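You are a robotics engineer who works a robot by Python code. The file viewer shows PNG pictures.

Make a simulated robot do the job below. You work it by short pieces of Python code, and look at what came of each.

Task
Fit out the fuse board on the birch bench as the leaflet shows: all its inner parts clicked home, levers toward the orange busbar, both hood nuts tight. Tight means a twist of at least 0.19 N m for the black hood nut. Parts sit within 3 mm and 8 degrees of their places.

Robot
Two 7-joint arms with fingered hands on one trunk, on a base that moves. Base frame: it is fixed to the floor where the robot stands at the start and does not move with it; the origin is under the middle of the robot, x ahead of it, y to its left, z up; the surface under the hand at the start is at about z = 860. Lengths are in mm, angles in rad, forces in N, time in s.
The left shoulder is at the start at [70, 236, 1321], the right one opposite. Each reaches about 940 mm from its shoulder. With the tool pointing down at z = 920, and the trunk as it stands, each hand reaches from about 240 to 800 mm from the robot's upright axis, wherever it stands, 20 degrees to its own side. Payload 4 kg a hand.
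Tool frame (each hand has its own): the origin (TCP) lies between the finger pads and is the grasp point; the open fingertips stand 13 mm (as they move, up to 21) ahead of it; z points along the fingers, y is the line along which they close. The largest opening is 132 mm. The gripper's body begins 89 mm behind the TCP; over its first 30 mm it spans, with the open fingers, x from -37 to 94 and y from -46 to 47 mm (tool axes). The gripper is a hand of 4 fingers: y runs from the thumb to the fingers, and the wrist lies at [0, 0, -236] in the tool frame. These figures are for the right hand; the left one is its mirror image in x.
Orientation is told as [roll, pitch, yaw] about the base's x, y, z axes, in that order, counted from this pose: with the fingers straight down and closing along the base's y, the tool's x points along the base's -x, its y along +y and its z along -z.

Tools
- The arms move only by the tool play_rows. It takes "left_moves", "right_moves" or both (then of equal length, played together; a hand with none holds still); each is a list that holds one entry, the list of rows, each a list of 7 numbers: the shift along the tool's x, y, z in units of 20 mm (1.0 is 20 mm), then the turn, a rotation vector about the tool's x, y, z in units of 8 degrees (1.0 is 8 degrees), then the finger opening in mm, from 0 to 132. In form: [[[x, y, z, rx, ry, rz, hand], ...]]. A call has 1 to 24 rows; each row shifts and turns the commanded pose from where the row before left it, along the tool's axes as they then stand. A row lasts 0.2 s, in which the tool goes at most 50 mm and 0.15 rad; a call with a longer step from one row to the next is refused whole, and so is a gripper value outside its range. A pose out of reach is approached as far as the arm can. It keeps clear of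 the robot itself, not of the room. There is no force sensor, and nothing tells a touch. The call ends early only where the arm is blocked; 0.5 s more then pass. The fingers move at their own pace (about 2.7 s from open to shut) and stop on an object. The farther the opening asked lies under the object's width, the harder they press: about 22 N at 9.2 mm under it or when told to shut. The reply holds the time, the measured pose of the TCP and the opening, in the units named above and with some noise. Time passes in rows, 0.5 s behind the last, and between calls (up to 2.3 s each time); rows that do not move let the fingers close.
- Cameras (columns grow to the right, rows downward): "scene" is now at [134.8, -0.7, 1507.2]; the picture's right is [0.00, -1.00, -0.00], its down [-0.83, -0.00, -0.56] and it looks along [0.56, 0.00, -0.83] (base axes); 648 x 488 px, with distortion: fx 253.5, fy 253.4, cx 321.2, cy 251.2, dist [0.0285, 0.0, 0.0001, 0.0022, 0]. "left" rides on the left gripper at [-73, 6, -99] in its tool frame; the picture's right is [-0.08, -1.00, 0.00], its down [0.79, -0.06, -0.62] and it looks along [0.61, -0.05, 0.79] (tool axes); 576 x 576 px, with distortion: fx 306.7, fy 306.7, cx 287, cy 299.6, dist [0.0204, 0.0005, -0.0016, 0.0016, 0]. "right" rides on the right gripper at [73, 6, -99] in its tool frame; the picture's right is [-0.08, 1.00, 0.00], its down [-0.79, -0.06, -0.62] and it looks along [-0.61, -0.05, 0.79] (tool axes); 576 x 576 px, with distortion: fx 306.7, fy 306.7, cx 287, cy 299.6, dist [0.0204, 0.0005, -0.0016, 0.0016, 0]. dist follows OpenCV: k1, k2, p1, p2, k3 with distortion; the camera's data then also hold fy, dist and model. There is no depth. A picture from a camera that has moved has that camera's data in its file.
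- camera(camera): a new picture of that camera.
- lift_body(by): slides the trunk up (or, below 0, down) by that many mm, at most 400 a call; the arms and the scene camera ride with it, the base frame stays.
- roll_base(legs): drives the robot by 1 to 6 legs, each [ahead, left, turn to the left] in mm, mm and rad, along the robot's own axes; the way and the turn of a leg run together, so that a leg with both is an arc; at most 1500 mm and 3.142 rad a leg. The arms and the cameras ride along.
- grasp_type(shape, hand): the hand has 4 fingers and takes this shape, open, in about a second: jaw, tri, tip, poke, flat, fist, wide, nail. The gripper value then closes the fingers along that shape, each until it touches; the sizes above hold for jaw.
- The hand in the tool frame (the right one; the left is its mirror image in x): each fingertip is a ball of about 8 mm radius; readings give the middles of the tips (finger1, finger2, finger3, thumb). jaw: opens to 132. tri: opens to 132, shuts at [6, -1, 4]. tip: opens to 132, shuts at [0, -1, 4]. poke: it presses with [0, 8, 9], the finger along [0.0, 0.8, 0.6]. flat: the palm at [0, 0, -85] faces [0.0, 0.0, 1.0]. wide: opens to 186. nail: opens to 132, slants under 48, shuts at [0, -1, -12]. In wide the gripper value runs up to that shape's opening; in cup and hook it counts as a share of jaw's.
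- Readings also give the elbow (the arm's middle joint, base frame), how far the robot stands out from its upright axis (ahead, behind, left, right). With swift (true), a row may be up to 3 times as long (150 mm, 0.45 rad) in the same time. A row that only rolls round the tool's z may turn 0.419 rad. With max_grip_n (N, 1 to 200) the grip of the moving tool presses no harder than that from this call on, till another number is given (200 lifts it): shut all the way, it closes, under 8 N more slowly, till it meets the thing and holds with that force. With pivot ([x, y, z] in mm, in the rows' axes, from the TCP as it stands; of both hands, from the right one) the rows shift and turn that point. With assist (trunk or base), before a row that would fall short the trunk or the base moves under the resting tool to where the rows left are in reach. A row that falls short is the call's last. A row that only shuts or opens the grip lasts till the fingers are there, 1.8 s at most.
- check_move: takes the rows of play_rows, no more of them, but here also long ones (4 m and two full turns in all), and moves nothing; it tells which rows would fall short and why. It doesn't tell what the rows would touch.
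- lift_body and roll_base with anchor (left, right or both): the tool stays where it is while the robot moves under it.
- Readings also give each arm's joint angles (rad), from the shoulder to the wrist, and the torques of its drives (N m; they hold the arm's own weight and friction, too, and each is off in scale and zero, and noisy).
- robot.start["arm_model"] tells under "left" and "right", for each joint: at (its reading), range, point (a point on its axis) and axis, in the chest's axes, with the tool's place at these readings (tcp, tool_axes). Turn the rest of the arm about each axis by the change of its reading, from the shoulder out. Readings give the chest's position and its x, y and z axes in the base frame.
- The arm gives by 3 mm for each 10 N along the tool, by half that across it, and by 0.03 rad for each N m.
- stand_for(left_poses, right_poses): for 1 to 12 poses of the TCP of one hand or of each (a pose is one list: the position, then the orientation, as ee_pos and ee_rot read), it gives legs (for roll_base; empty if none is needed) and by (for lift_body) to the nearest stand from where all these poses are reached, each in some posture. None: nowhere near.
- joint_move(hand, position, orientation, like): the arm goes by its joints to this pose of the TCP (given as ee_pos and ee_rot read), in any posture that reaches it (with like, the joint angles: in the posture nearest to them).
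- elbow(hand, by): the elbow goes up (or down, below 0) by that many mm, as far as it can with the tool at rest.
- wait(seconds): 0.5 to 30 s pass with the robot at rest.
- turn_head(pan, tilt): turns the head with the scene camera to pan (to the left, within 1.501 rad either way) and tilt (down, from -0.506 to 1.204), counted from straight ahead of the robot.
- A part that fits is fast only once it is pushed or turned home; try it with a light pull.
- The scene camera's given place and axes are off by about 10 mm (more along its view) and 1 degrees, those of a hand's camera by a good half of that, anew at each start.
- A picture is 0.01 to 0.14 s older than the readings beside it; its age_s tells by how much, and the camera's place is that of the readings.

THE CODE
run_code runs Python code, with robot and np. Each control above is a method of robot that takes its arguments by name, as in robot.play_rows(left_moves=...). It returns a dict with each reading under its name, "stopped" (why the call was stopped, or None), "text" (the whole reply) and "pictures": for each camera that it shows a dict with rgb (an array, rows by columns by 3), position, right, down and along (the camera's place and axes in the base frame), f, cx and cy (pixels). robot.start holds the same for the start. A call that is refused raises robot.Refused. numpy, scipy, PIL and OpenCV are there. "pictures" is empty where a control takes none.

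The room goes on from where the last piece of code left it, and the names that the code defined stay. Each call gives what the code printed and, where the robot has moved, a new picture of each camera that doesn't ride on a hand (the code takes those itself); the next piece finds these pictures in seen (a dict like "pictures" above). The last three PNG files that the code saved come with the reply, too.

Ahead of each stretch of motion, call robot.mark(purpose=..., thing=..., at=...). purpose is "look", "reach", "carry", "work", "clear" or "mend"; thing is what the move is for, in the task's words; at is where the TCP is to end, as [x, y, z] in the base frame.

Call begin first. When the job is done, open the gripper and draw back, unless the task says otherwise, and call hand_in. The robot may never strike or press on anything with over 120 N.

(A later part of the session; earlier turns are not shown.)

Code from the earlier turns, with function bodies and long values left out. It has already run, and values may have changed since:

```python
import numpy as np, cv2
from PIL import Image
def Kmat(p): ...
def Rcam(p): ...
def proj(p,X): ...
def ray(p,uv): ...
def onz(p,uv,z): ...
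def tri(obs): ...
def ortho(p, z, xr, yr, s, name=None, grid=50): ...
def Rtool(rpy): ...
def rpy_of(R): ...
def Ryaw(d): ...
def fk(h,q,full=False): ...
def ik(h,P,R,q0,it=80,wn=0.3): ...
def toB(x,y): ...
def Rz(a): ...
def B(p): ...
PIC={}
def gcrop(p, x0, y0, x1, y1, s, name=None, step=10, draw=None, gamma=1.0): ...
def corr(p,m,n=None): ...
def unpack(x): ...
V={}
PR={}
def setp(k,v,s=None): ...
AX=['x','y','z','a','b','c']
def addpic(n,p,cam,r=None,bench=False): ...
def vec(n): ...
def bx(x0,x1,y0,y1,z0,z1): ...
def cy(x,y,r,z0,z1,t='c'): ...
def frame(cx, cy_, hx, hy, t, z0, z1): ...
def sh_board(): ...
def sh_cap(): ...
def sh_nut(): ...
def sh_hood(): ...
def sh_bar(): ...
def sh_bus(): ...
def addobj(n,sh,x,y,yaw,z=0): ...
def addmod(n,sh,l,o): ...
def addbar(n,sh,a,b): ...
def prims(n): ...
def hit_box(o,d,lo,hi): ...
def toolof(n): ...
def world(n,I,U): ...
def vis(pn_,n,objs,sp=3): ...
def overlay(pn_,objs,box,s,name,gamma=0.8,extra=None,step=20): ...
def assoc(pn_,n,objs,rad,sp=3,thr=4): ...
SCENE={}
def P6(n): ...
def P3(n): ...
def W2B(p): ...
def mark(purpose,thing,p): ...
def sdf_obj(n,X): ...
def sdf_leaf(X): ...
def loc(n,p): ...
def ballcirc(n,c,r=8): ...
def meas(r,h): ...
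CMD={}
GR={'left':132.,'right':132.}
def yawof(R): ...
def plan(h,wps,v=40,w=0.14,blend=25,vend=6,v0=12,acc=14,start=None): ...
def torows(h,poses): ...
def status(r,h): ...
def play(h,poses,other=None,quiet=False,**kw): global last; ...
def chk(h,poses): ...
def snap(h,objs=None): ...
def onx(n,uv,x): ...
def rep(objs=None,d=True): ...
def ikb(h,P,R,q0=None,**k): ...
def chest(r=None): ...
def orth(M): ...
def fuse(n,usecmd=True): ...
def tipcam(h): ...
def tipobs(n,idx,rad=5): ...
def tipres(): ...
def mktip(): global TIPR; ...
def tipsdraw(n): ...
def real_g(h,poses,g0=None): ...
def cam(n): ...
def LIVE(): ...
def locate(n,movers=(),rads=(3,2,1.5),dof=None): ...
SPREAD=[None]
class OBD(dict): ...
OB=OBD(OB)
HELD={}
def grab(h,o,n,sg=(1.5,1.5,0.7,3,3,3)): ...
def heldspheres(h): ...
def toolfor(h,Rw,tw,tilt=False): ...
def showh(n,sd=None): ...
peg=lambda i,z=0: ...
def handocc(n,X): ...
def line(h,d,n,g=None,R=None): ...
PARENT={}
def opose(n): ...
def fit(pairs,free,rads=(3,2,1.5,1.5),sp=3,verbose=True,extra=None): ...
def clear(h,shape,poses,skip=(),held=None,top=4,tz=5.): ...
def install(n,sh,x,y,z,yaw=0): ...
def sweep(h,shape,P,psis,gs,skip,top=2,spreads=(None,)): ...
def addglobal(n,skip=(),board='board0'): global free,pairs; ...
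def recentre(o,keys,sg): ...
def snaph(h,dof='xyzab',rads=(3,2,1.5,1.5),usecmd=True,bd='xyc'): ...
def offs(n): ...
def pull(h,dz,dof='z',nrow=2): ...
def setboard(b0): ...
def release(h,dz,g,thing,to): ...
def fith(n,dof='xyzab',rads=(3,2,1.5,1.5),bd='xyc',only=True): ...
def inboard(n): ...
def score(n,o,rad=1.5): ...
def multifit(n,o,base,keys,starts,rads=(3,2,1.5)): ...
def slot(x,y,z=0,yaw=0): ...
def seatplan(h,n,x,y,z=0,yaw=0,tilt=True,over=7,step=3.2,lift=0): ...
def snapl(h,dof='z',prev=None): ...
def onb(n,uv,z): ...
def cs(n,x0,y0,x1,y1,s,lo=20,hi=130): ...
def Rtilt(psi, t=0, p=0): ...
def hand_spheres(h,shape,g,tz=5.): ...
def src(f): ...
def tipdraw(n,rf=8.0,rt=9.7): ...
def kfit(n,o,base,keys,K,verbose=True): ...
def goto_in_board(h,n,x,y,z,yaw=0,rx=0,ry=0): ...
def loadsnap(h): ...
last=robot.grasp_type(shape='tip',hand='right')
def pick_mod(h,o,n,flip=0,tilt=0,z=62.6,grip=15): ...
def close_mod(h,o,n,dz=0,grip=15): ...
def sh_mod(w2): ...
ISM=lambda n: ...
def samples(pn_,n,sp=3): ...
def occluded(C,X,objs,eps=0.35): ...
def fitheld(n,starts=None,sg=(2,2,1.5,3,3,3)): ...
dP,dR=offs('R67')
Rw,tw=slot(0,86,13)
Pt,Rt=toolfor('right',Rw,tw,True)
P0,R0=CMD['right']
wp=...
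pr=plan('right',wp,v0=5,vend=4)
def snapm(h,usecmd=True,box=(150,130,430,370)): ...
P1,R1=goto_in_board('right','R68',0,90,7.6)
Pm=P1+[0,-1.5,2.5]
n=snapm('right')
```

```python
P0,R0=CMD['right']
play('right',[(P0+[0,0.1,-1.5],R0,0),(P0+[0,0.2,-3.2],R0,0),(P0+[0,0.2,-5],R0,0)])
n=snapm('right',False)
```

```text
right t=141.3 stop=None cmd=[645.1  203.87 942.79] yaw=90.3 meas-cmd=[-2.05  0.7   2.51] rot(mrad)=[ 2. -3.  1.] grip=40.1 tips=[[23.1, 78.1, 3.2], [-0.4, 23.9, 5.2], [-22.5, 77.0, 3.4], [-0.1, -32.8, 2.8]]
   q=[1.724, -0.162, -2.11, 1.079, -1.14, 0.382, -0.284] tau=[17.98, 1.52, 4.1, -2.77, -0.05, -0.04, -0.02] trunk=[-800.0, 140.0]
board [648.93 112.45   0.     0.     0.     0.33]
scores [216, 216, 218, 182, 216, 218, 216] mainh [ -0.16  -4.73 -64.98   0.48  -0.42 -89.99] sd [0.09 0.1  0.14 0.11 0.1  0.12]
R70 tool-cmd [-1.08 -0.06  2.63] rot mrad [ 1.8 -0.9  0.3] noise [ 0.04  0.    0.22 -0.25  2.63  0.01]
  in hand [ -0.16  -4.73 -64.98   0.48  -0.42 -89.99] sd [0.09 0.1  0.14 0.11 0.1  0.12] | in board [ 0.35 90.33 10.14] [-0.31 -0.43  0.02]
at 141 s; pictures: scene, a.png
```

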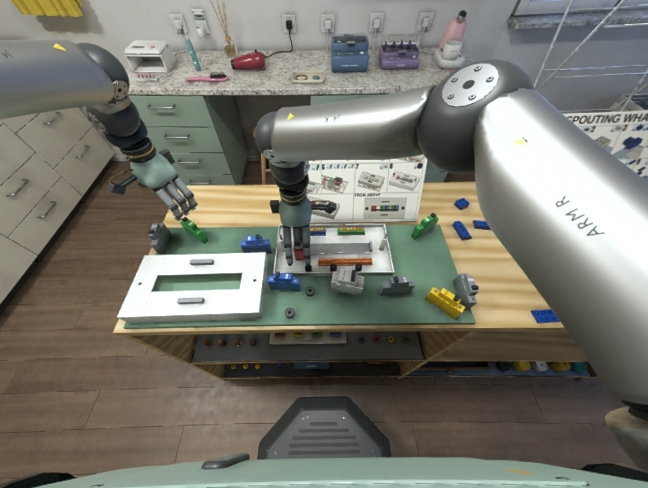

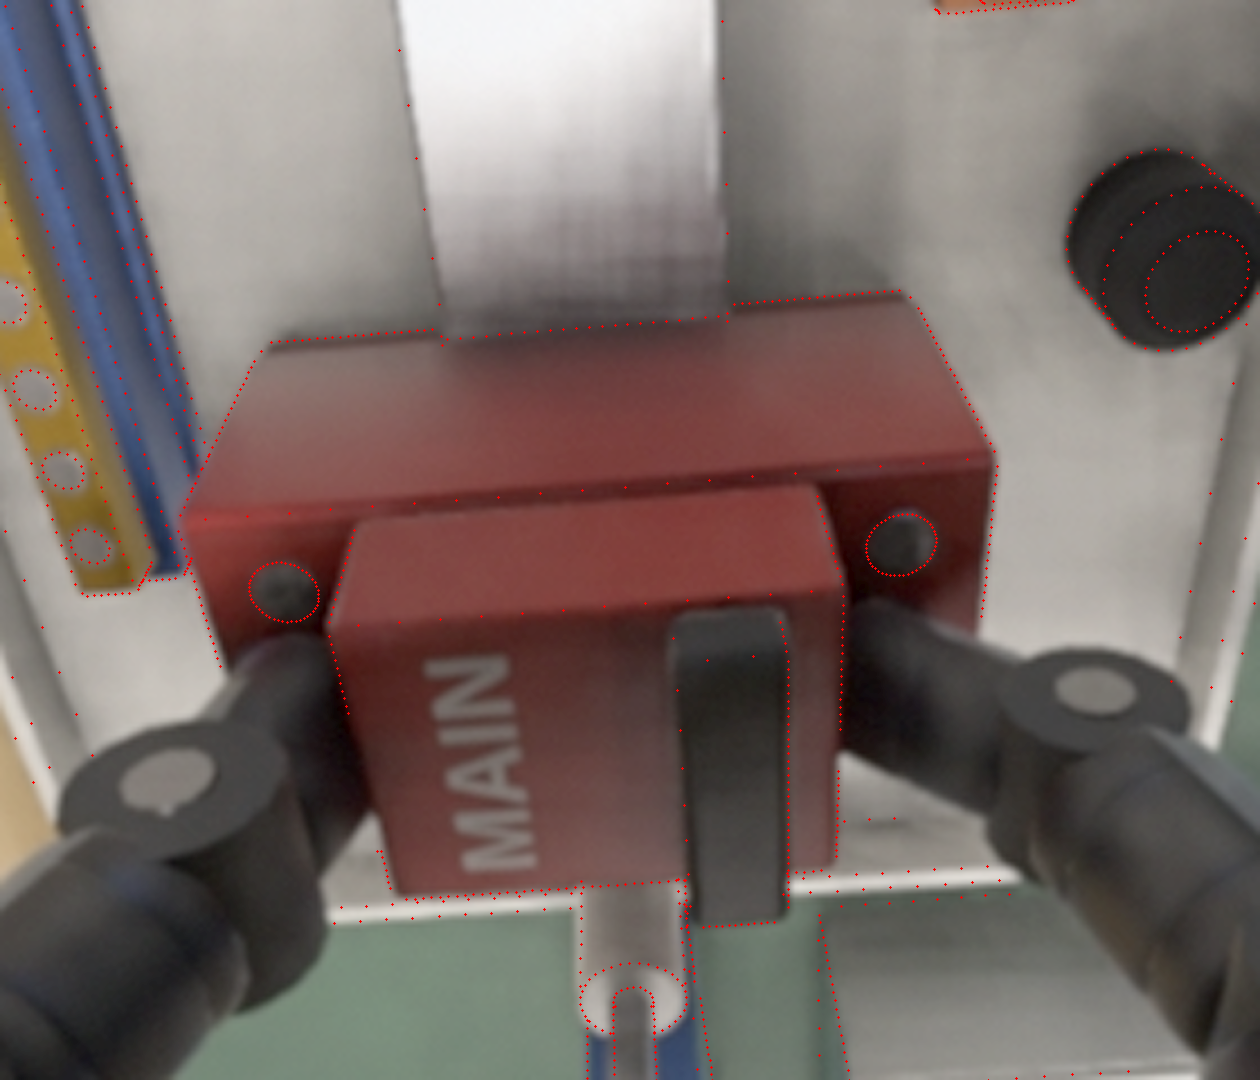

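```python
def loadsnapm(h,box=(150,130,430,370),name='a.png'):
    n=snap(h,LIVE()); fuse(n,False); SCENE[n].append(f'{HELD[h]}@{n}')
    for a,s in zip(AX,(1.5,1.5,1.5,2.5,2.5,2.5)): PR[f'{n}.{a}']=(0,s)
    objs=[a for a in SCENE[n] if a=='board' or a in PARENT]; best=None
    for st in [(0,0,0),(0,0,1.2),(0,0,-1.2),(1,0,0),(-1,0,0),(0,1,0),(0,-1,0)]:
        for a,v_ in zip(AX,st+(0,0,0)): V[f'{n}.{a}']=v_
        fit([(n,a) for a in objs],P6(n),rads=(3,2,1.5),verbose=False); s=sum(score(n,a) for a in objs)
        if best is None or s>best[0]: best=(s,vec(n))
    for a,v_ in zip(AX,best[1]): V[f'{n}.{a}']=v_
    fitheld(n,[{},{'y':.8},{'y':-.8},{'x':1},{'x':-1},{'z':1.3},{'z':-1.3}]); overlay(n,SCENE[n],box,4,name,step=0,gamma=0.7); return n
P0,R0=CMD['right']; mark('work','red MAIN switch',P0+[0,0,-1])
play('right',[(P0+[0,0,-d],R0,0) for d in (2.5,5.5,8.5,11.5,13.5)])
n1=loadsnapm('right')
```

```text
right t=142.5 stop=None cmd=[645.1  203.87 929.29] yaw=90.3 meas-cmd=[-0.68 -0.96 12.91] rot(mrad)=[ 5. -7.  0.] grip=41.8 tips=[[23.1, 78.1, 3.2], [0.5, 24.2, 3.8], [-22.5, 77.0, 3.4], [-0.1, -32.8, 2.8]]
   q=[1.714, -0.164, -2.115, 1.063, -1.133, 0.382, -0.293] tau=[8.68, 0.85, 0.27, -0.3, 0.17, -0.41, -0.06] trunk=[-800.0, 140.0]
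scores [221, 221, 221, 221, 221, 221, 221] mainh [  0.28  -3.89 -64.14   0.96   0.43 -89.99] sd [0.09 0.1  0.14 0.12 0.1  0.11]
R71 tool-cmd [-0.56 -0.91 14.12] rot mrad [ 4.3 -4.4  0.3] noise [-0.32  0.45  0.73 -0.9   3.35 -0.88]
  in hand [  0.28  -3.89 -64.14   0.96   0.43 -89.99] sd [0.09 0.1  0.14 0.12 0.1  0.11] | in board [ 0.23 90.09  8.97] [0.31 0.23 0.  ]
at 143 s; pictures: scene, a.png
```

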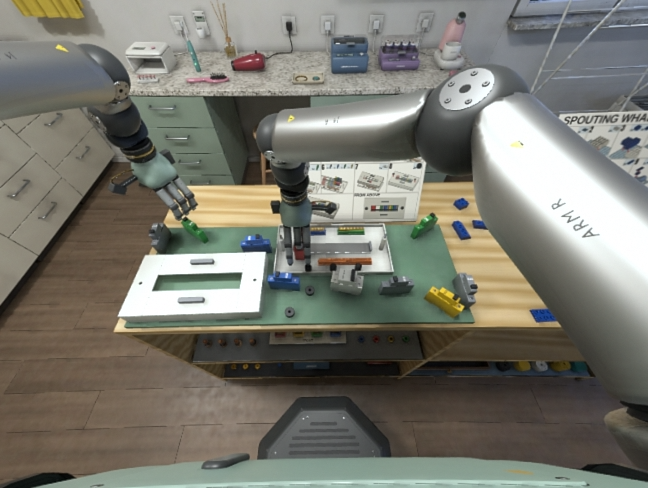

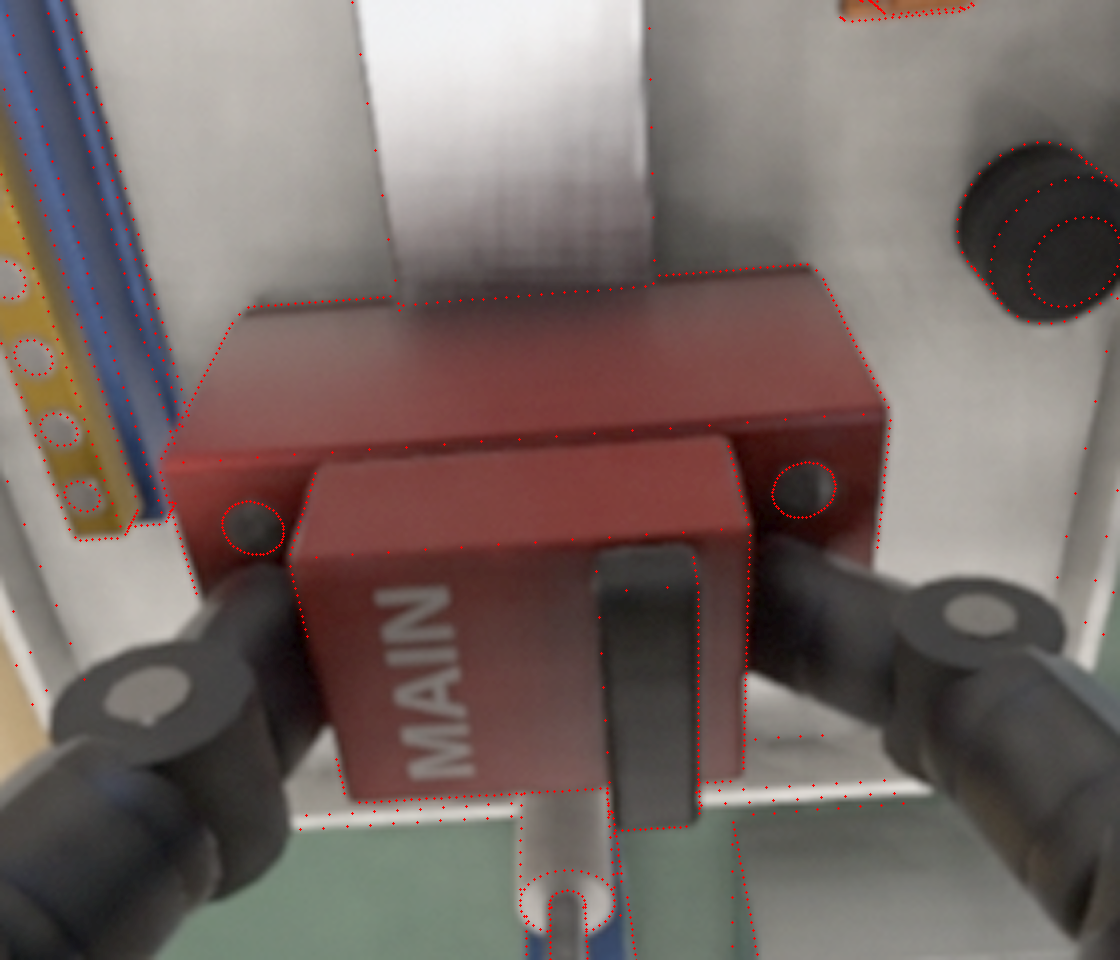

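```python
P0,R0=CMD['right']; up=16
play('right',[(P0+[0,0,up*k],R0,0) for k in (0.36,0.72,1)])
n2=loadsnapm('right')
```

```text
right t=143.5 stop=None cmd=[645.1  203.87 945.29] yaw=90.3 meas-cmd=[-0.83 -0.17  0.21] rot(mrad)=[3. 4. 0.] grip=39.9 tips=[[23.1, 78.1, 3.2], [0.3, 24.6, 5.8], [-22.5, 77.0, 3.4], [-0.1, -32.8, 2.8]]
   q=[1.723, -0.162, -2.11, 1.073, -1.145, 0.389, -0.291] tau=[20.89, 1.1, 4.84, -3.54, -0.07, 0.0, -0.09] trunk=[-800.0, 140.0]
scores [229, 229, 174, 166, 229, 166, 229] mainh [  0.47  -4.41 -65.75   1.15  -0.14 -90.07] sd [0.09 0.11 0.14 0.11 0.1  0.11]
R72 tool-cmd [-0.39 -0.97 -0.2 ] rot mrad [1.4 6.1 0.9] noise [-0.33  0.23 -0.73 -1.49  3.13  0.66]
  in hand [  0.47  -4.41 -65.75   1.15  -0.14 -90.07] sd [0.09 0.11 0.14 0.11 0.1  0.11] | in board [ 0.25 90.01  9.  ] [ 0.33  0.26 -0.04]
at 144 s; pictures: scene, a.png
```

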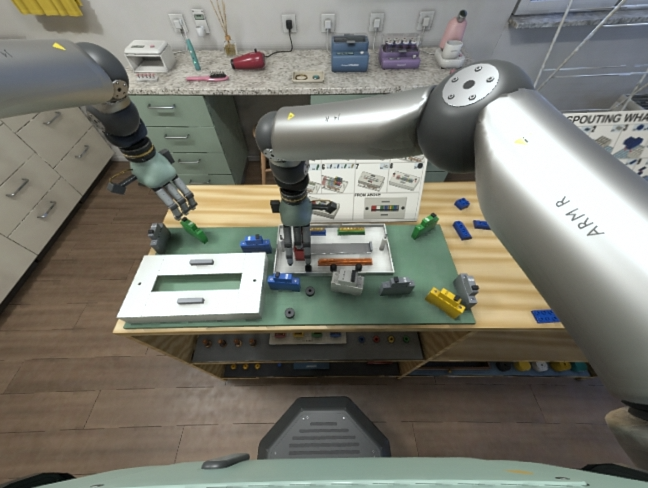

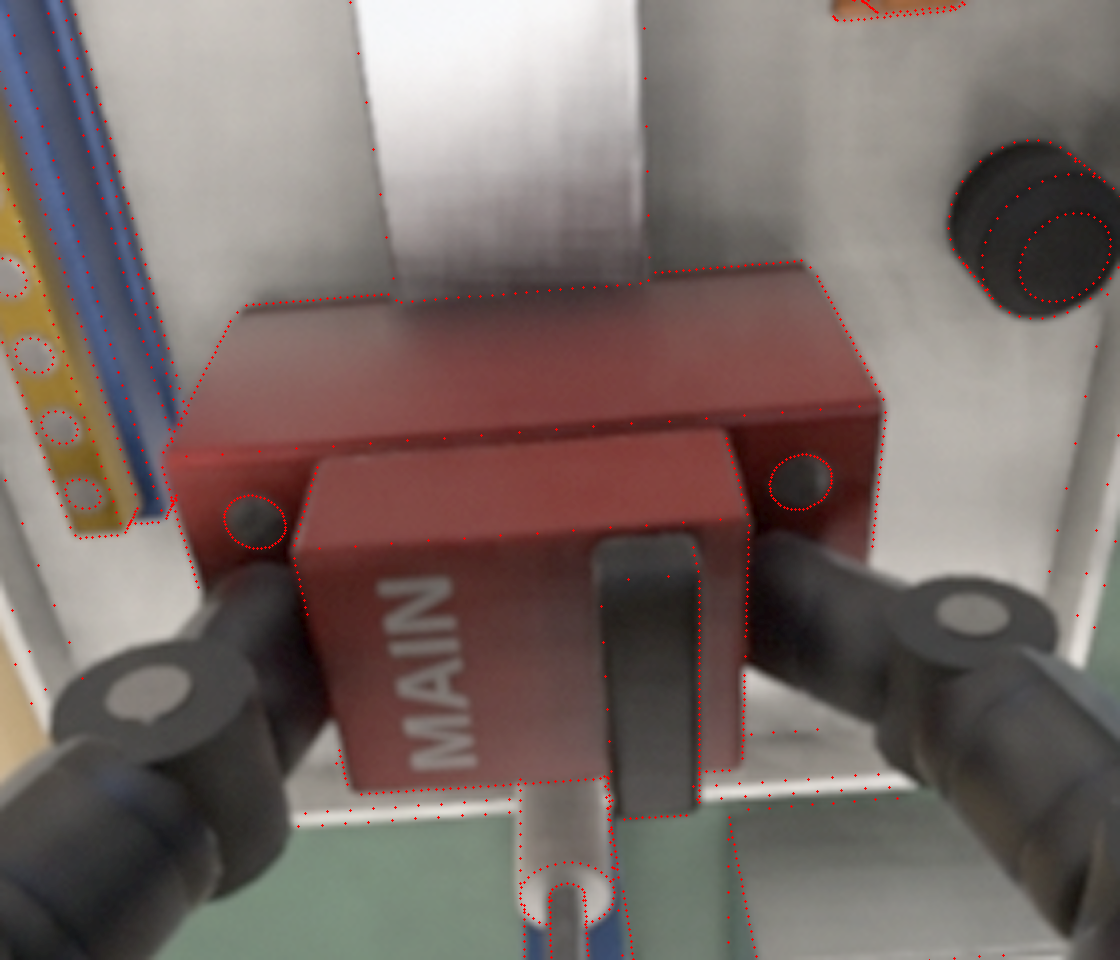

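```python
def done_mod(h,o,n):
    p,e=inboard(n); install(o+'I',OB[o],p[0],p[1],p[2],e[2]); V[o+'I.a']=e[0]; V[o+'I.b']=e[1]; HELD.pop(h); print(o+'I',vec(o+'I'))
done_mod('right','main','R72')
def next_mod(h,prev,o,flip=0,tilt=0,via=None,zup=45,ztr=None,side=0,run=True,g=60,dPn=None):
    P0,R0=CMD[h]; dP=np.array([-0.5,-0.5,1.5]) if h=='right' else np.array([-1.7,0.7,-0.3])
    Pg=loc(o,[0,0,66.3]); Rg=Rtilt(90+flip+vec(o)[5],tilt); Pe=Pg-dP+[0,0,26]
    ty=R0[:,1]*side; ztr=ztr or P0[2]+zup
    wp=[(P0+ty+[0,0,18],R0,g,14),(np.r_[(P0+0.12*(Pe-P0))[:2],ztr],R0,g,26)]+(via or [])+[(np.r_[(Pe+0.06*(P0-Pe))[:2],max(ztr-5,Pe[2]+20)],Rg,58),(Pe,Rg,58,14)]
    ps=plan(h,wp,v0=7,vend=4,w=0.145); out=[]
    for s_ in (102,88):
        SPREAD[0]=s_; out.append(clear(h,'tip',[(p+dP,r,g) for p,r,g in ps[1:]],top=4))
    SPREAD[0]=None; c_=chk(h,ps); print(len(ps),*out,c_[:200],sep='\n')
    return ps,Pg,c_.startswith('every')
ps,Pg,ok=next_mod('right','main','rcd',tilt=0,side=-2)
for t in (0,3):
  for s_ in (102,90,77):
    SPREAD[0]=s_; print(t,s_,clear('right','tip',[(Pg+[0,0,dz],Rtilt(168.3,t),58) for dz in (0,5,10,20)],top=3))
SPREAD[0]=None
```

```text
mainI [ 0.25 90.01  9.    0.33  0.26 -0.04]
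15
[('mainI', (14.5, 'thumbtip')), ('rcd', (14.8, 'midtip')), ('gr1', (21.6, 'outtip')), ('blu1', (38.7, 'outtip'))]
[('mainI', (14.5, 'thumbtip')), ('rcd', (14.8, 'midtip')), ('gr1', (19.7, 'outtip')), ('blu1', (32.9, 'outtip'))]
every row is in reach
right fingertips at the last pose, as now bent (base frame): [[505.0, -166.0, 959.0], [512.0, -108.0, 957.0], [466.0, -143.0, 958.0], [540.0, -58.0, 959.0]]
0 102 [('gr1', (2.9, 'outtip')), ('rcd', (4.8, 'midtip')), ('board', (42.2, 'thumbtip'))]
0 90 [('rcd', (4.8, 'midtip')), ('gr1', (7.7, 'outtip')), ('board', (42.2, 'thumbtip'))]
0 77 [('rcd', (4.8, 'midtip')), ('gr1', (13.0, 'outtip')), ('board', (42.2, 'thumbtip'))]
3 102 [('rcd', (2.7, 'thumbtip')), ('gr1', (5.2, 'outtip')), ('board', (40.6, 'thumbtip'))]
3 90 [('rcd', (2.7, 'thumbtip')), ('gr1', (8.5, 'outtip')), ('board', (40.6, 'thumbtip'))]
3 77 [('rcd', (2.7, 'thumbtip')), ('gr1', (15.8, 'outtip')), ('board', (40.6, 'thumbtip'))]
at 144 s; pictures: scene
```

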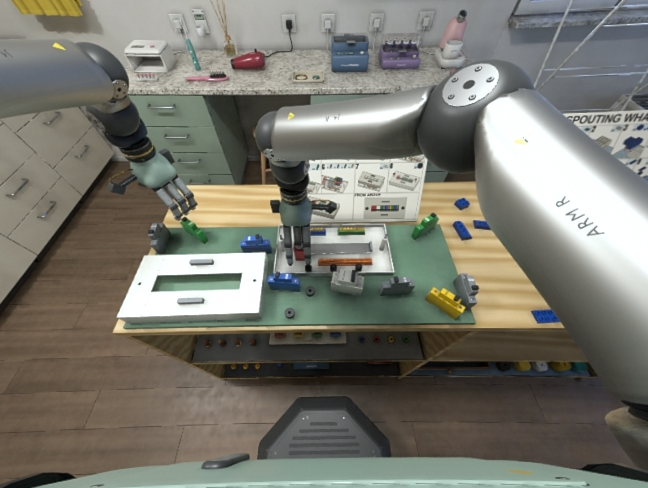

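```python
def let_go(h,thing,to,g=60,dz=-1):
    P0,R0=CMD[h]; mark('clear',thing,to)
    play(h,[(P0,R0,g)],quiet=True); print('opened',last[h+'_grip_width'],last[h+'_fingertips'])
let_go('right','red MAIN switch',CMD['right'][0]+[0,0,40])
ps,Pg,ok=next_mod('right','main','rcd',tilt=1.5,side=-1.5)
def go_pick(h,o,thing,ps,Pg):
    mark('reach',thing,Pg); play(h,ps)
    n=snap(h,LIVE()); fuse(n); recentre(o,'xyc',(3,3,3)); locate(n,[o],rads=(4,3,2,1.5))
    overlay(n,SCENE[n],(0,0,576,576),2,'a.png',step=0); return n
if ok: n=go_pick('right','rcd','white RCD',ps,Pg)
```

```text
opened 60.6 [[23.7, 99.6, -9.6], [-0.4, 38.4, 5.3], [-22.5, 101.6, -11.1], [-0.3, -40.1, 3.9]]
15
[('mainI', (14.4, 'thumbtip')), ('rcd', (15.4, 'thumbtip')), ('gr1', (24.1, 'outtip')), ('blu1', (38.7, 'outtip'))]
[('mainI', (14.4, 'thumbtip')), ('rcd', (15.4, 'thumbtip')), ('gr1', (21.1, 'outtip')), ('blu1', (32.7, 'outtip'))]
every row is in reach
right fingertips at the last pose, as now bent (base frame): [[495.0, -185.0, 975.0], [505.0, -120.0, 958.0], [454.0, -164.0, 976.0], [543.0, -52.0, 957.0]]
right t=149.4 stop=None cmd=[525.75  78.26 961.11] yaw=168.3 meas-cmd=[-0.58 -0.18  0.59] rot(mrad)=[-1.  1.  2.] grip=57.3 tips=[[23.1, 102.0, -11.7], [0.6, 37.0, 4.0], [-23.0, 102.7, -11.2], [-0.1, -38.0, 3.4]]
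   q=[1.991, 0.202, -2.255, 1.913, -0.913, 0.211, -1.3] tau=[14.84, 0.7, 4.0, -2.43, -0.12, -0.13, -0.13] trunk=[-800.0, 140.0]
R73 tool [526.61  77.16 962.2 ] tool-cmd [ 0.86 -1.1   1.09] rot mrad [-3.4 -0.8  3. ] noise [ 0.61 -0.4   0.49 -3.31 -2.66  0.98]
   rcd [525.11  78.7    0.     0.     0.    77.93] sd [0.05 0.06 0.13]
at 149 s; pictures: scene, a.png
```

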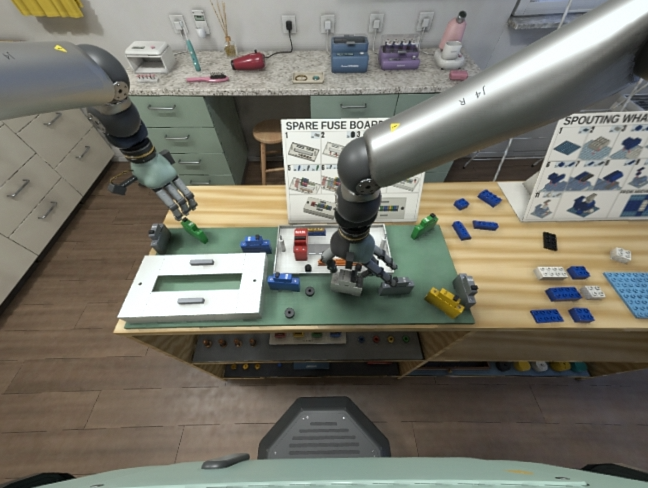

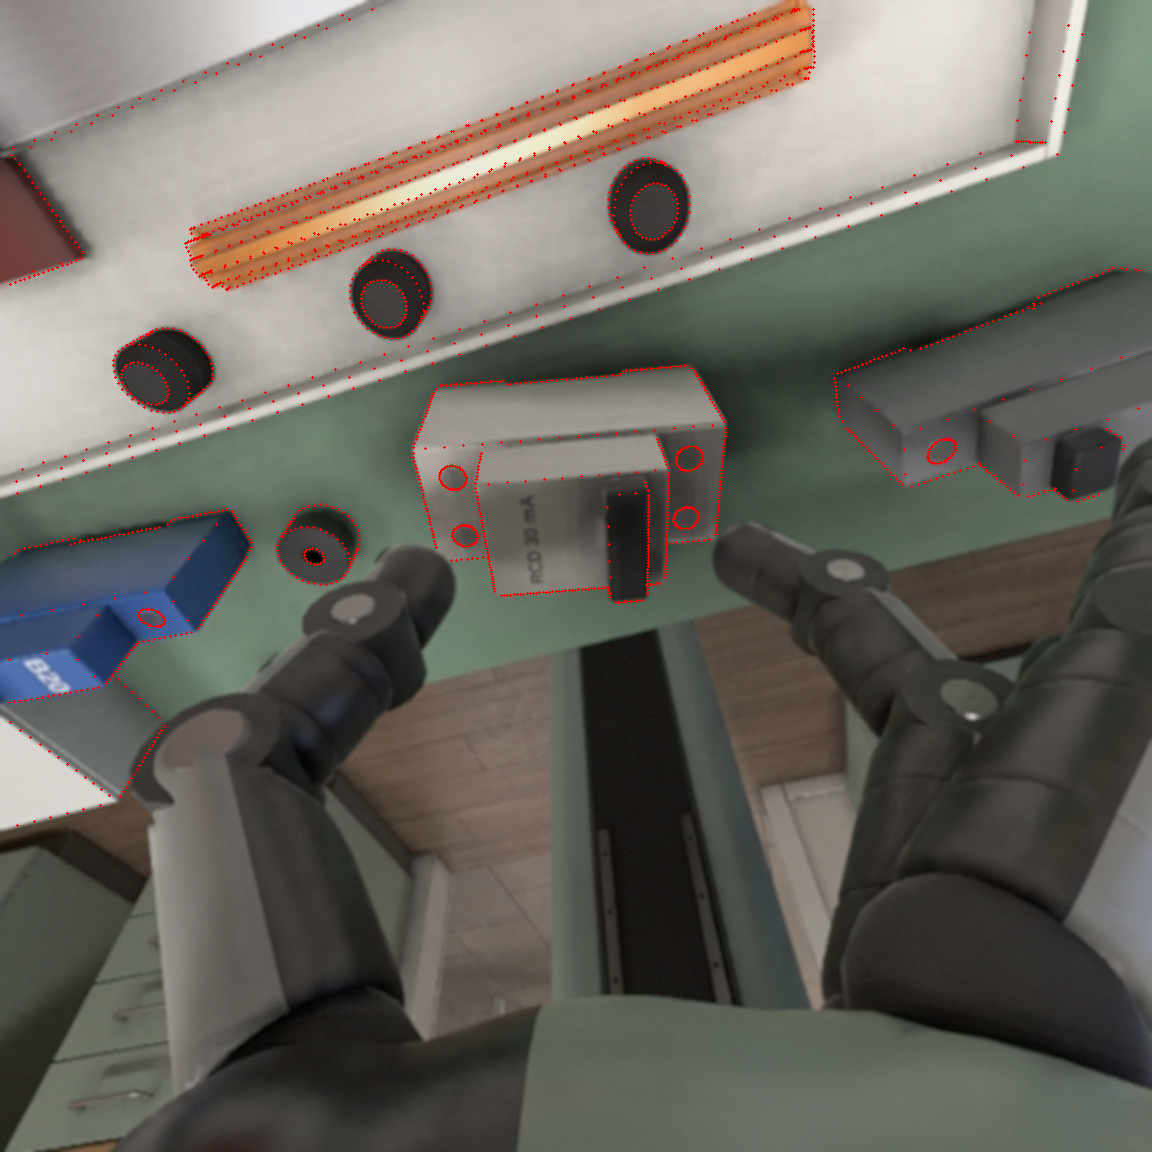

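```python
def pick_mod(h,o,n,flip=0,tilt=0,z=66.3,grip=15,dy=0):
    dP,dR=offs(n); Pg=loc(o,[0,dy,z]); Rg=Rtilt(90+flip+vec(o)[5],tilt); Rc=dR.T@Rg; g=GR[h]
    print(clear(h,'tip',[(Pg+[0,0,dz],Rg,g) for dz in (0,5,10,20,28)],top=3))
    play(h,plan(h,[(Pg-dP+[0,0,13],Rc,g,13),(Pg-dP,Rc,g,10)],vend=4))
    n=snap(h,LIVE()); fuse(n); recentre(o,'xyc',(1,1,1)); locate(n,[o])
    R,t=toolof(n); Rb,tb=opose(o); q=Rb.T@(t-tb); print('tool in module',q)
    if abs(q[0])<2.2 and abs(q[1]-dy)<1.8 and abs(q[2]-z)<1.4:
        grab(h,o,n)
        play(h,[(CMD[h][0],CMD[h][1],0)],max_grip_n=grip)
        m=snap(h,LIVE()); fuse(m); SCENE[m].append(f'{o}h@{m}')
        fit([(m,a) for a in LIVE()],P6(m),rads=(3,2,1.5),verbose=False)
        tp=np.array(last[h+'_fingertips']); V[o+'h.y']=(tp[1,1]+tp[3,1]+1.0)/2-V[o+'h.z']*np.sin(np.radians(-tilt))
        fitheld(m,[{},{'y':1},{'y':-1},{'y':-2},{'y':2},{'x':1},{'x':-1}])
        overlay(m,SCENE[m],(150,130,430,370),4.5,'a.png',step=0,gamma=0.7)
        return m
    overlay(n,SCENE[n],(150,120,440,400),4,'a.png',step=0); print('NOT CLOSED'); return n
m=pick_mod('right','rcd','R73',tilt=1.5)
```

```text
[('gr1', (3.6, 'outtip')), ('rcd', (3.8, 'thumbtip')), ('board', (41.3, 'thumbtip'))]
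right t=150.5 stop=None cmd=[524.25  79.81 935.53] yaw=167.8 meas-cmd=[-0.06 -1.3   2.07] rot(mrad)=[-6.  1.  3.] grip=57.3 tips=[[23.1, 102.0, -11.7], [0.6, 37.0, 4.0], [-23.0, 102.7, -11.2], [-0.1, -38.0, 3.4]]
   q=[1.936, 0.187, -2.274, 1.888, -0.897, 0.168, -1.297] tau=[15.84, 1.06, 4.37, -2.08, -0.16, -0.19, -0.04] trunk=[-800.0, 140.0]
R74 tool [524.34  78.41 936.6 ] tool-cmd [ 0.09 -1.4   1.08] rot mrad [-8.1 -0.6  3.4] noise [-0.04 -0.05  0.24 -2.52 -2.22  1.12]
   rcd [525.2   78.77   0.     0.     0.    78.05] sd [0.05 0.06 0.12]
tool in module [-0.53  0.77 66.29]
rcdh [ -0.71  -2.58 -66.24   0.05  -1.77 -89.9 ]
right t=152.0 stop=None cmd=[524.25  79.81 935.53] yaw=167.8 meas-cmd=[ 0.1  -1.15  2.17] rot(mrad)=[-7.  1.  3.] grip=39.9 tips=[[22.8, 89.4, -1.7], [0.8, 27.8, 4.3], [-22.5, 94.4, -4.9], [-0.5, -28.7, 3.5]]
   q=[1.936, 0.185, -2.274, 1.888, -0.897, 0.168, -1.297] tau=[15.68, 0.64, 4.4, -2.32, -0.12, -0.16, -0.04] trunk=[-800.0, 140.0]
scores [223, 223, 223, 224, 137, 224, 223] rcdh [ -0.48  -2.2  -65.98   0.49  -1.65 -89.76] sd [0.08 0.12 0.14 0.12 0.12 0.13]
R75 tool-cmd [ 0.32 -1.18  1.07] rot mrad [-8.5 -0.   3.5] noise [ 0.12  0.01  0.12 -2.2  -1.46  1.17]
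  in hand [ -0.48  -2.2  -65.98   0.49  -1.65 -89.76] sd [0.08 0.12 0.14 0.12 0.12 0.13] | in board [-124.04  -33.09    0.27] [ 0.48  0.15 77.86]
at 152 s; pictures: scene, a.png
```

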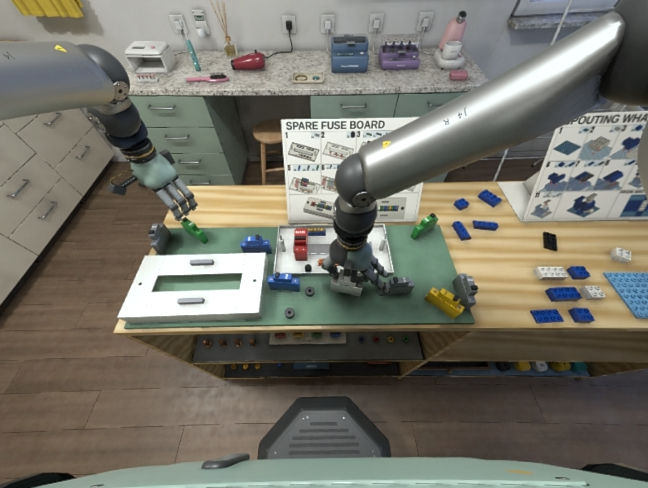

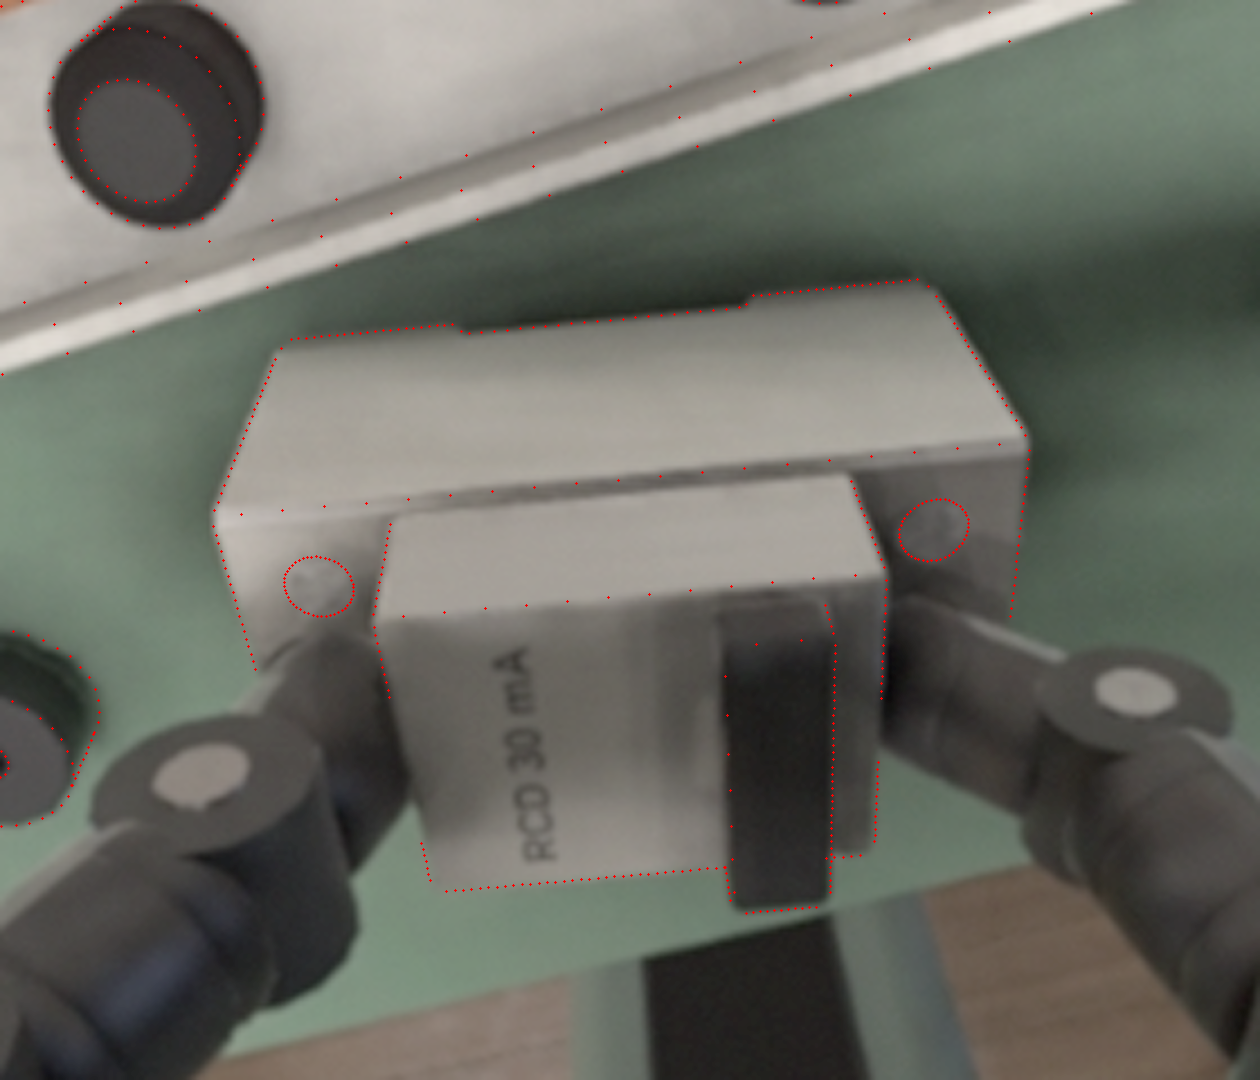

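```python
def carry_mod(h,o,thing,n,y,zup=48,zvia=46,via=None,gap=4,zh=12,run=True,yv=22,xv=None):
    dP=np.array([-0.8,-0.6,1.7]) if h=='right' else np.array([-1.7,0.7,-0.3])
    Rw,tw=slot(0,y-gap,zh); Pt,Rt=toolfor(h,Rw,tw,True); P0,R0=CMD[h]
    xv=np.clip((P0[0]-Pt[0])*0.12,-15,15) if xv is None else xv
    wp=[(P0+[0,0,16],R0,0,12),(np.r_[(P0+0.05*(Pt-P0))[:2],P0[2]+zup],R0,0,26)]+(via or [])+[(Pt-dP+[xv,-yv,zvia-zh],Rt,0,36),(Pt-dP+[0,-2,12],Rt,0,18),(Pt-dP,Rt,0,9)]
    ps=plan(h,wp,v0=5,vend=4,w=0.145); hs=heldspheres(h); out=[]
    for s_,sl in ((98,slice(0,8)),(77,slice(1,None))):
        SPREAD[0]=s_; out.append(clear(h,'tip',[(p+dP,r,41) for p,r,g in ps[sl]],held=hs,top=5,skip=('mat',)))
    SPREAD[0]=77; out.append(clear(h,'tip',[(p+dP,r,41) for p,r,g in ps[2:-4]],held=hs,top=4,skip=('mat',)))
    SPREAD[0]=None; c_=chk(h,ps); print(len(ps),*out,c_[:120],sep='\n')
    if len(ps)>24: print('ik end',ikb(h,ps[-1][0],ps[-1][1]))
    ok=c_.startswith('every') and min(a[0][1][0] for a in out[:2])>2 and out[2][0][1][0]>7
    if run and ok:
        mark('carry',thing,Pt+[0,gap,2.5-zh]); play(h,ps); return snapm(h)
    print('NOT RUN'); return ps
n=carry_mod('right','rcd','white RCD',m,54)
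```

```text
17
[('gr1', (8.7, 'outtip')), ('board', (12.0, 'held')), ('busI', (20.3, 'held')), ('capP1', (20.8, 'held')), ('mainI', (35.1, 'held'))]
[('busI', (3.8, 'held')), ('mainI', (4.4, 'held')), ('board', (5.8, 'held')), ('bbarI', (15.4, 'held')), ('capP0', (19.7, 'held'))]
[('busI', (20.3, 'held')), ('capP1', (23.7, 'held')), ('board', (26.3, 'held')), ('mainI', (26.3, 'held'))]
every row is in reach
right fingertips at the last pose, as now bent (base frame): [[576.0, -37.0, 959.0], [641.0, -34.0
right t=156.0 stop=None cmd=[649.14 164.09 953.1 ] yaw=90.1 meas-cmd=[-0.09  0.18  0.4 ] rot(mrad)=[-0. -2.  5.] grip=39.9 tips=[[22.8, 86.1, 0.0], [0.8, 27.8, 4.3], [-22.2, 78.2, 2.9], [-0.5, -28.7, 3.5]]
   q=[1.751, -0.059, -2.107, 1.154, -1.147, 0.398, -0.323] tau=[19.75, 2.13, 4.5, -3.05, -0.08, -0.18, -0.06] trunk=[-800.0, 140.0]
board [649.14 111.67   0.     0.     0.     0.39]
scores [194, 194, 194, 194, 194, 194, 194] rcdh [ -0.02  -2.86 -66.11   0.74  -2.11 -89.96] sd [0.1  0.13 0.15 0.12 0.13 0.13]
R76 tool-cmd [-0.43 -0.53  1.68] rot mrad [-2.   0.8  4.4] noise [-0.02  0.08  1.1  -1.85  2.78 -0.  ]
  in hand [ -0.02  -2.86 -66.11   0.74  -2.11 -89.96] sd [0.1  0.13 0.15 0.12 0.13 0.13] | in board [ 0.83 51.17 18.31] [ 0.13 -0.41 -0.01]
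at 156 s; pictures: scene, a.png
```

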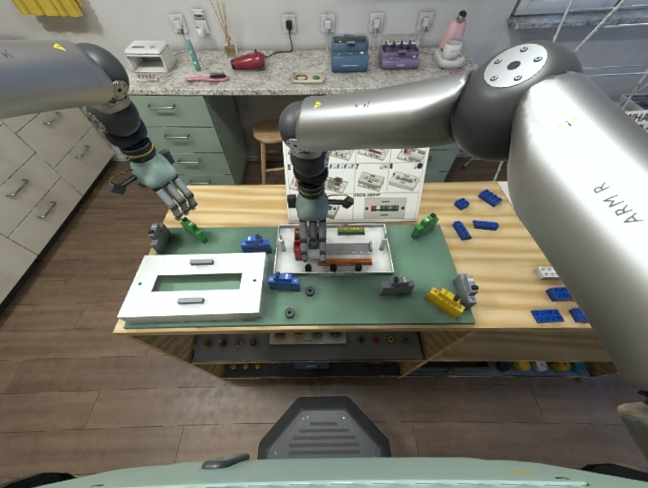

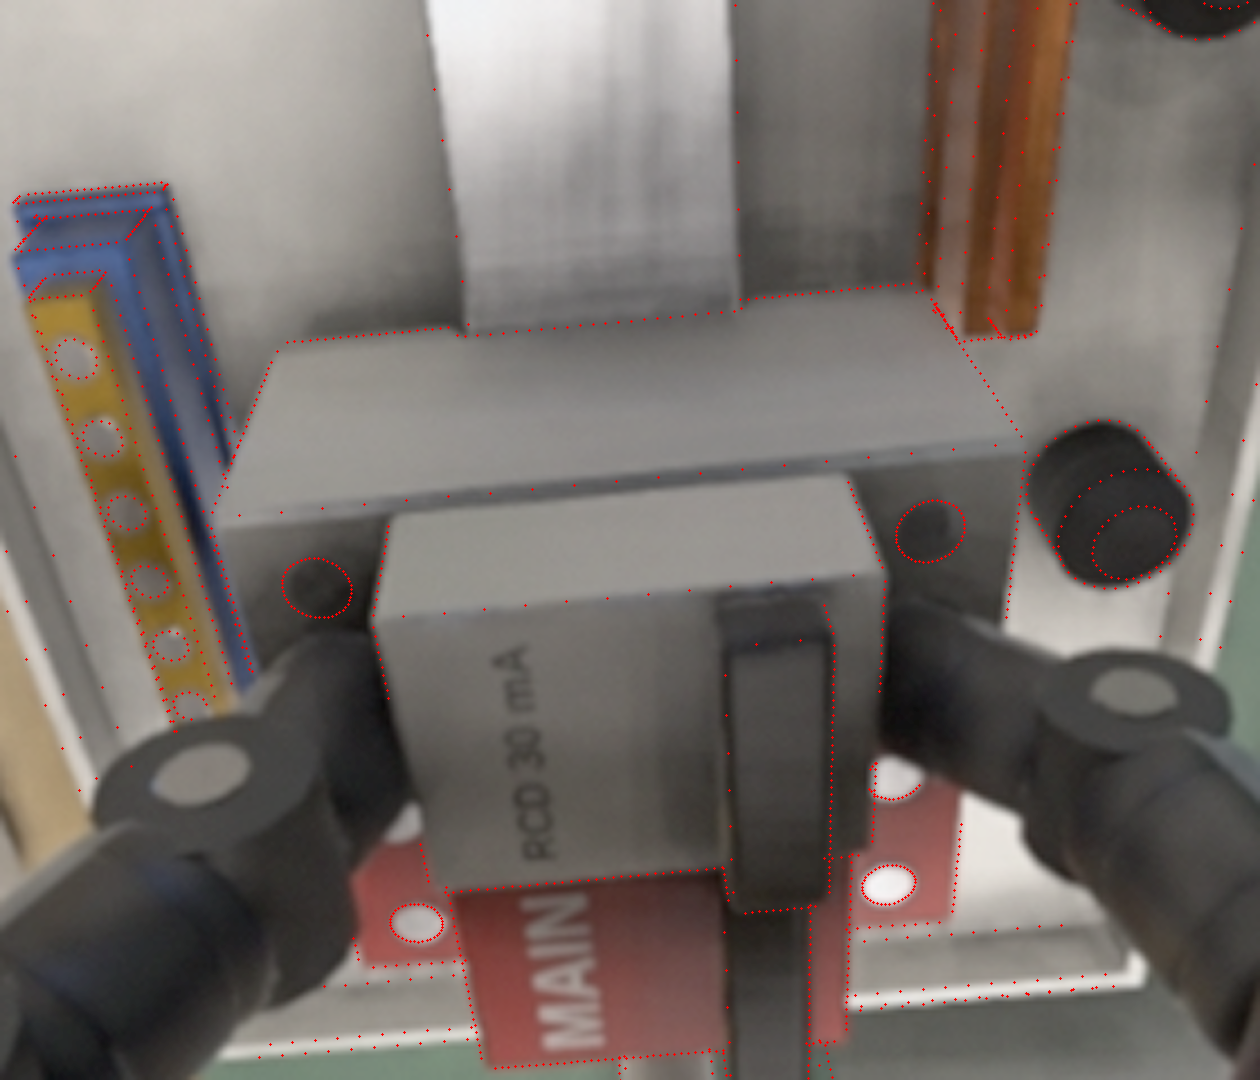

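```python
def align_mod(h,n,y,x=0.1,z=7.6):
    P1,R1=goto_in_board(h,n,x,y,z); P0=CMD[h][0]; Pm=P1+[0,-0.3*(P1-P0)[1],0.35*(P0-P1)[2]]
    play(h,[(0.5*(P0+Pm),R1,0),(Pm,R1,0),(P1+[0,0,0.6],R1,0),(P1,R1,0)]); return snapm(h)
def sink_mod(h,n,y,x=0.1):
    p,e=inboard(n); ex,ey=x-p[0],y-p[1]; print('left over',ex,ey,e)
    if abs(ex)>0.75 or abs(ey)>0.9 or abs(e[2])>0.8 or abs(e[0])>0.7: print('NOT SUNK'); return None
    P0,R0=CMD[h]; d=np.array([0.6*ex,0.6*ey,0]); dz=p[2]-9.6
    play(h,[(P0+d+[0,0,-k*dz],R0,0) for k in (0.2,0.55,1)]); return snapm(h,False)
n=align_mod('right',n,54.0)
n3=sink_mod('right',n,54.1)
```

```text
shift [-0.28  2.98 -4.22] turn deg [-0.14  0.41  0.01]
right t=157.9 stop=None cmd=[648.87 167.07 948.87] yaw=90.1 meas-cmd=[-0.74 -0.26  2.83] rot(mrad)=[-1.  1.  2.] grip=39.9 tips=[[22.8, 86.1, 0.0], [0.8, 27.8, 4.3], [-22.2, 78.2, 2.9], [-0.5, -28.7, 3.5]]
   q=[1.74, -0.072, -2.112, 1.131, -1.148, 0.41, -0.332] tau=[19.78, 1.69, 4.38, -3.16, -0.12, -0.11, -0.07] trunk=[-800.0, 140.0]
board [648.77 112.26   0.     0.     0.     0.3 ]
scores [180, 180, 180, 180, 180, 180, 180] rcdh [ -0.04  -2.78 -66.26   0.6   -2.02 -90.09] sd [0.12 0.14 0.15 0.13 0.13 0.14]
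R77 tool-cmd [-0.75 -0.92  2.13] rot mrad [-0.5  3.1  2.8] noise [ 0.04 -0.06  0.44 -1.71  1.97  0.01]
  in hand [ -0.04  -2.78 -66.26   0.6   -2.02 -90.09] sd [0.12 0.14 0.15 0.13 0.13 0.14] | in board [-0.17 53.09 14.38] [-0.06  0.21 -0.14]
left over 0.27249439994044966 1.0063542529846927 [-0.06  0.21 -0.14]
NOT SUNK
at 158 s; pictures: scene, a.png
```

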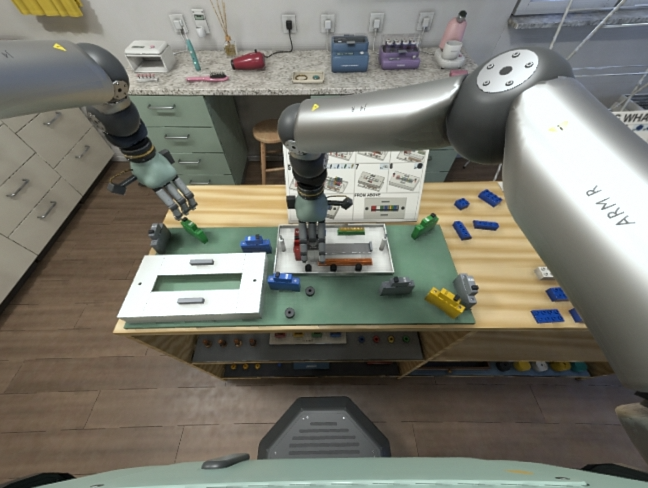

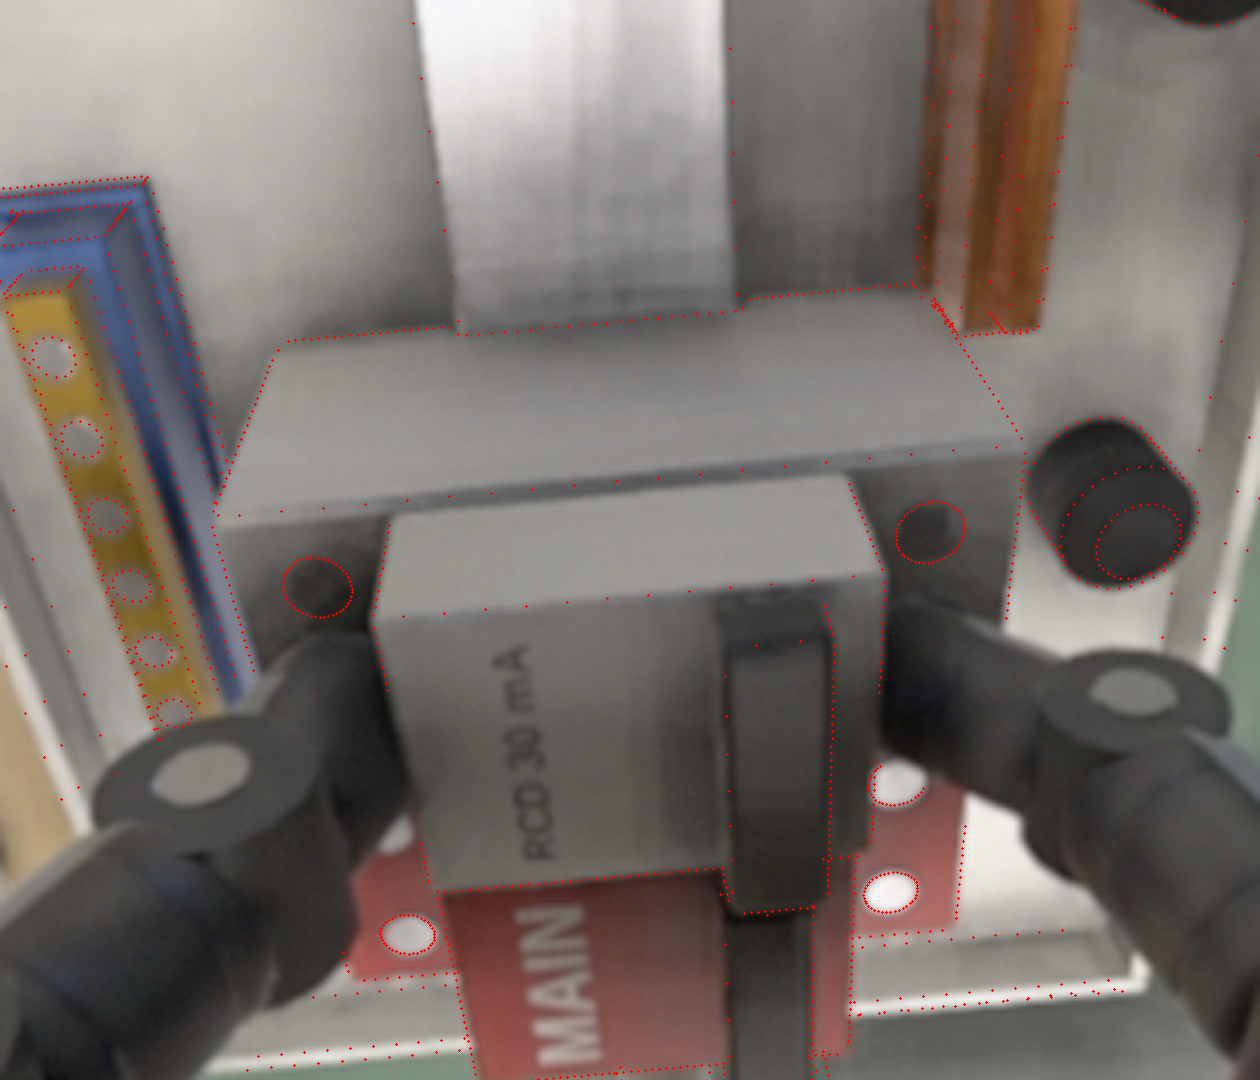

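```python
def sink_mod(h,n,y,x=0.1,ky=0.75):
    p,e=inboard(n); ex,ey=x-p[0],y-p[1]; print('left over',ex,ey,e)
    if abs(ex)>0.75 or abs(ey)>1.6 or abs(e[2])>0.8 or abs(e[0])>0.8: print('NOT SUNK'); return None
    P0,R0=CMD[h]; d=np.array([0.6*ex,ky*ey,0]); dz=p[2]-9.8
    play(h,[(P0+d+[0,0,-k*dz],R0,0) for k in (0.2,0.55,1)]); return snapm(h,False)
n3=sink_mod('right',n,54.1)
```

```text
left over 0.27249439994044966 1.0063542529846927 [-0.06  0.21 -0.14]
right t=158.8 stop=None cmd=[649.03 167.83 944.29] yaw=90.1 meas-cmd=[-1.3   0.23  1.81] rot(mrad)=[-1.  1.  0.] grip=39.9 tips=[[22.8, 86.1, 0.0], [0.8, 27.8, 4.3], [-22.2, 78.2, 2.9], [-0.5, -28.7, 3.5]]
   q=[1.742, -0.084, -2.138, 1.129, -1.121, 0.422, -0.316] tau=[18.54, 0.89, 3.91, -2.75, -0.06, 0.03, -0.06] trunk=[-800.0, 140.0]
board [648.69 112.5    0.     0.     0.     0.31]
scores [160, 162, 160, 164, 162, 164, 162] rcdh [  1.17  -3.47 -65.74   2.03  -2.72 -90.16] sd [0.11 0.16 0.15 0.14 0.16 0.14]
R78 tool-cmd [-1.03 -0.27  2.67] rot mrad [-0.6  2.2  2.1] noise [ 0.01 -0.02  0.85 -1.98  1.86 -0.  ]
  in hand [  1.17  -3.47 -65.74   2.03  -2.72 -90.16] sd [0.11 0.16 0.15 0.14 0.16 0.14] | in board [ 0.58 55.47 10.82] [ 1.37 -0.54 -0.23]
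at 159 s; pictures: scene, a.png
```

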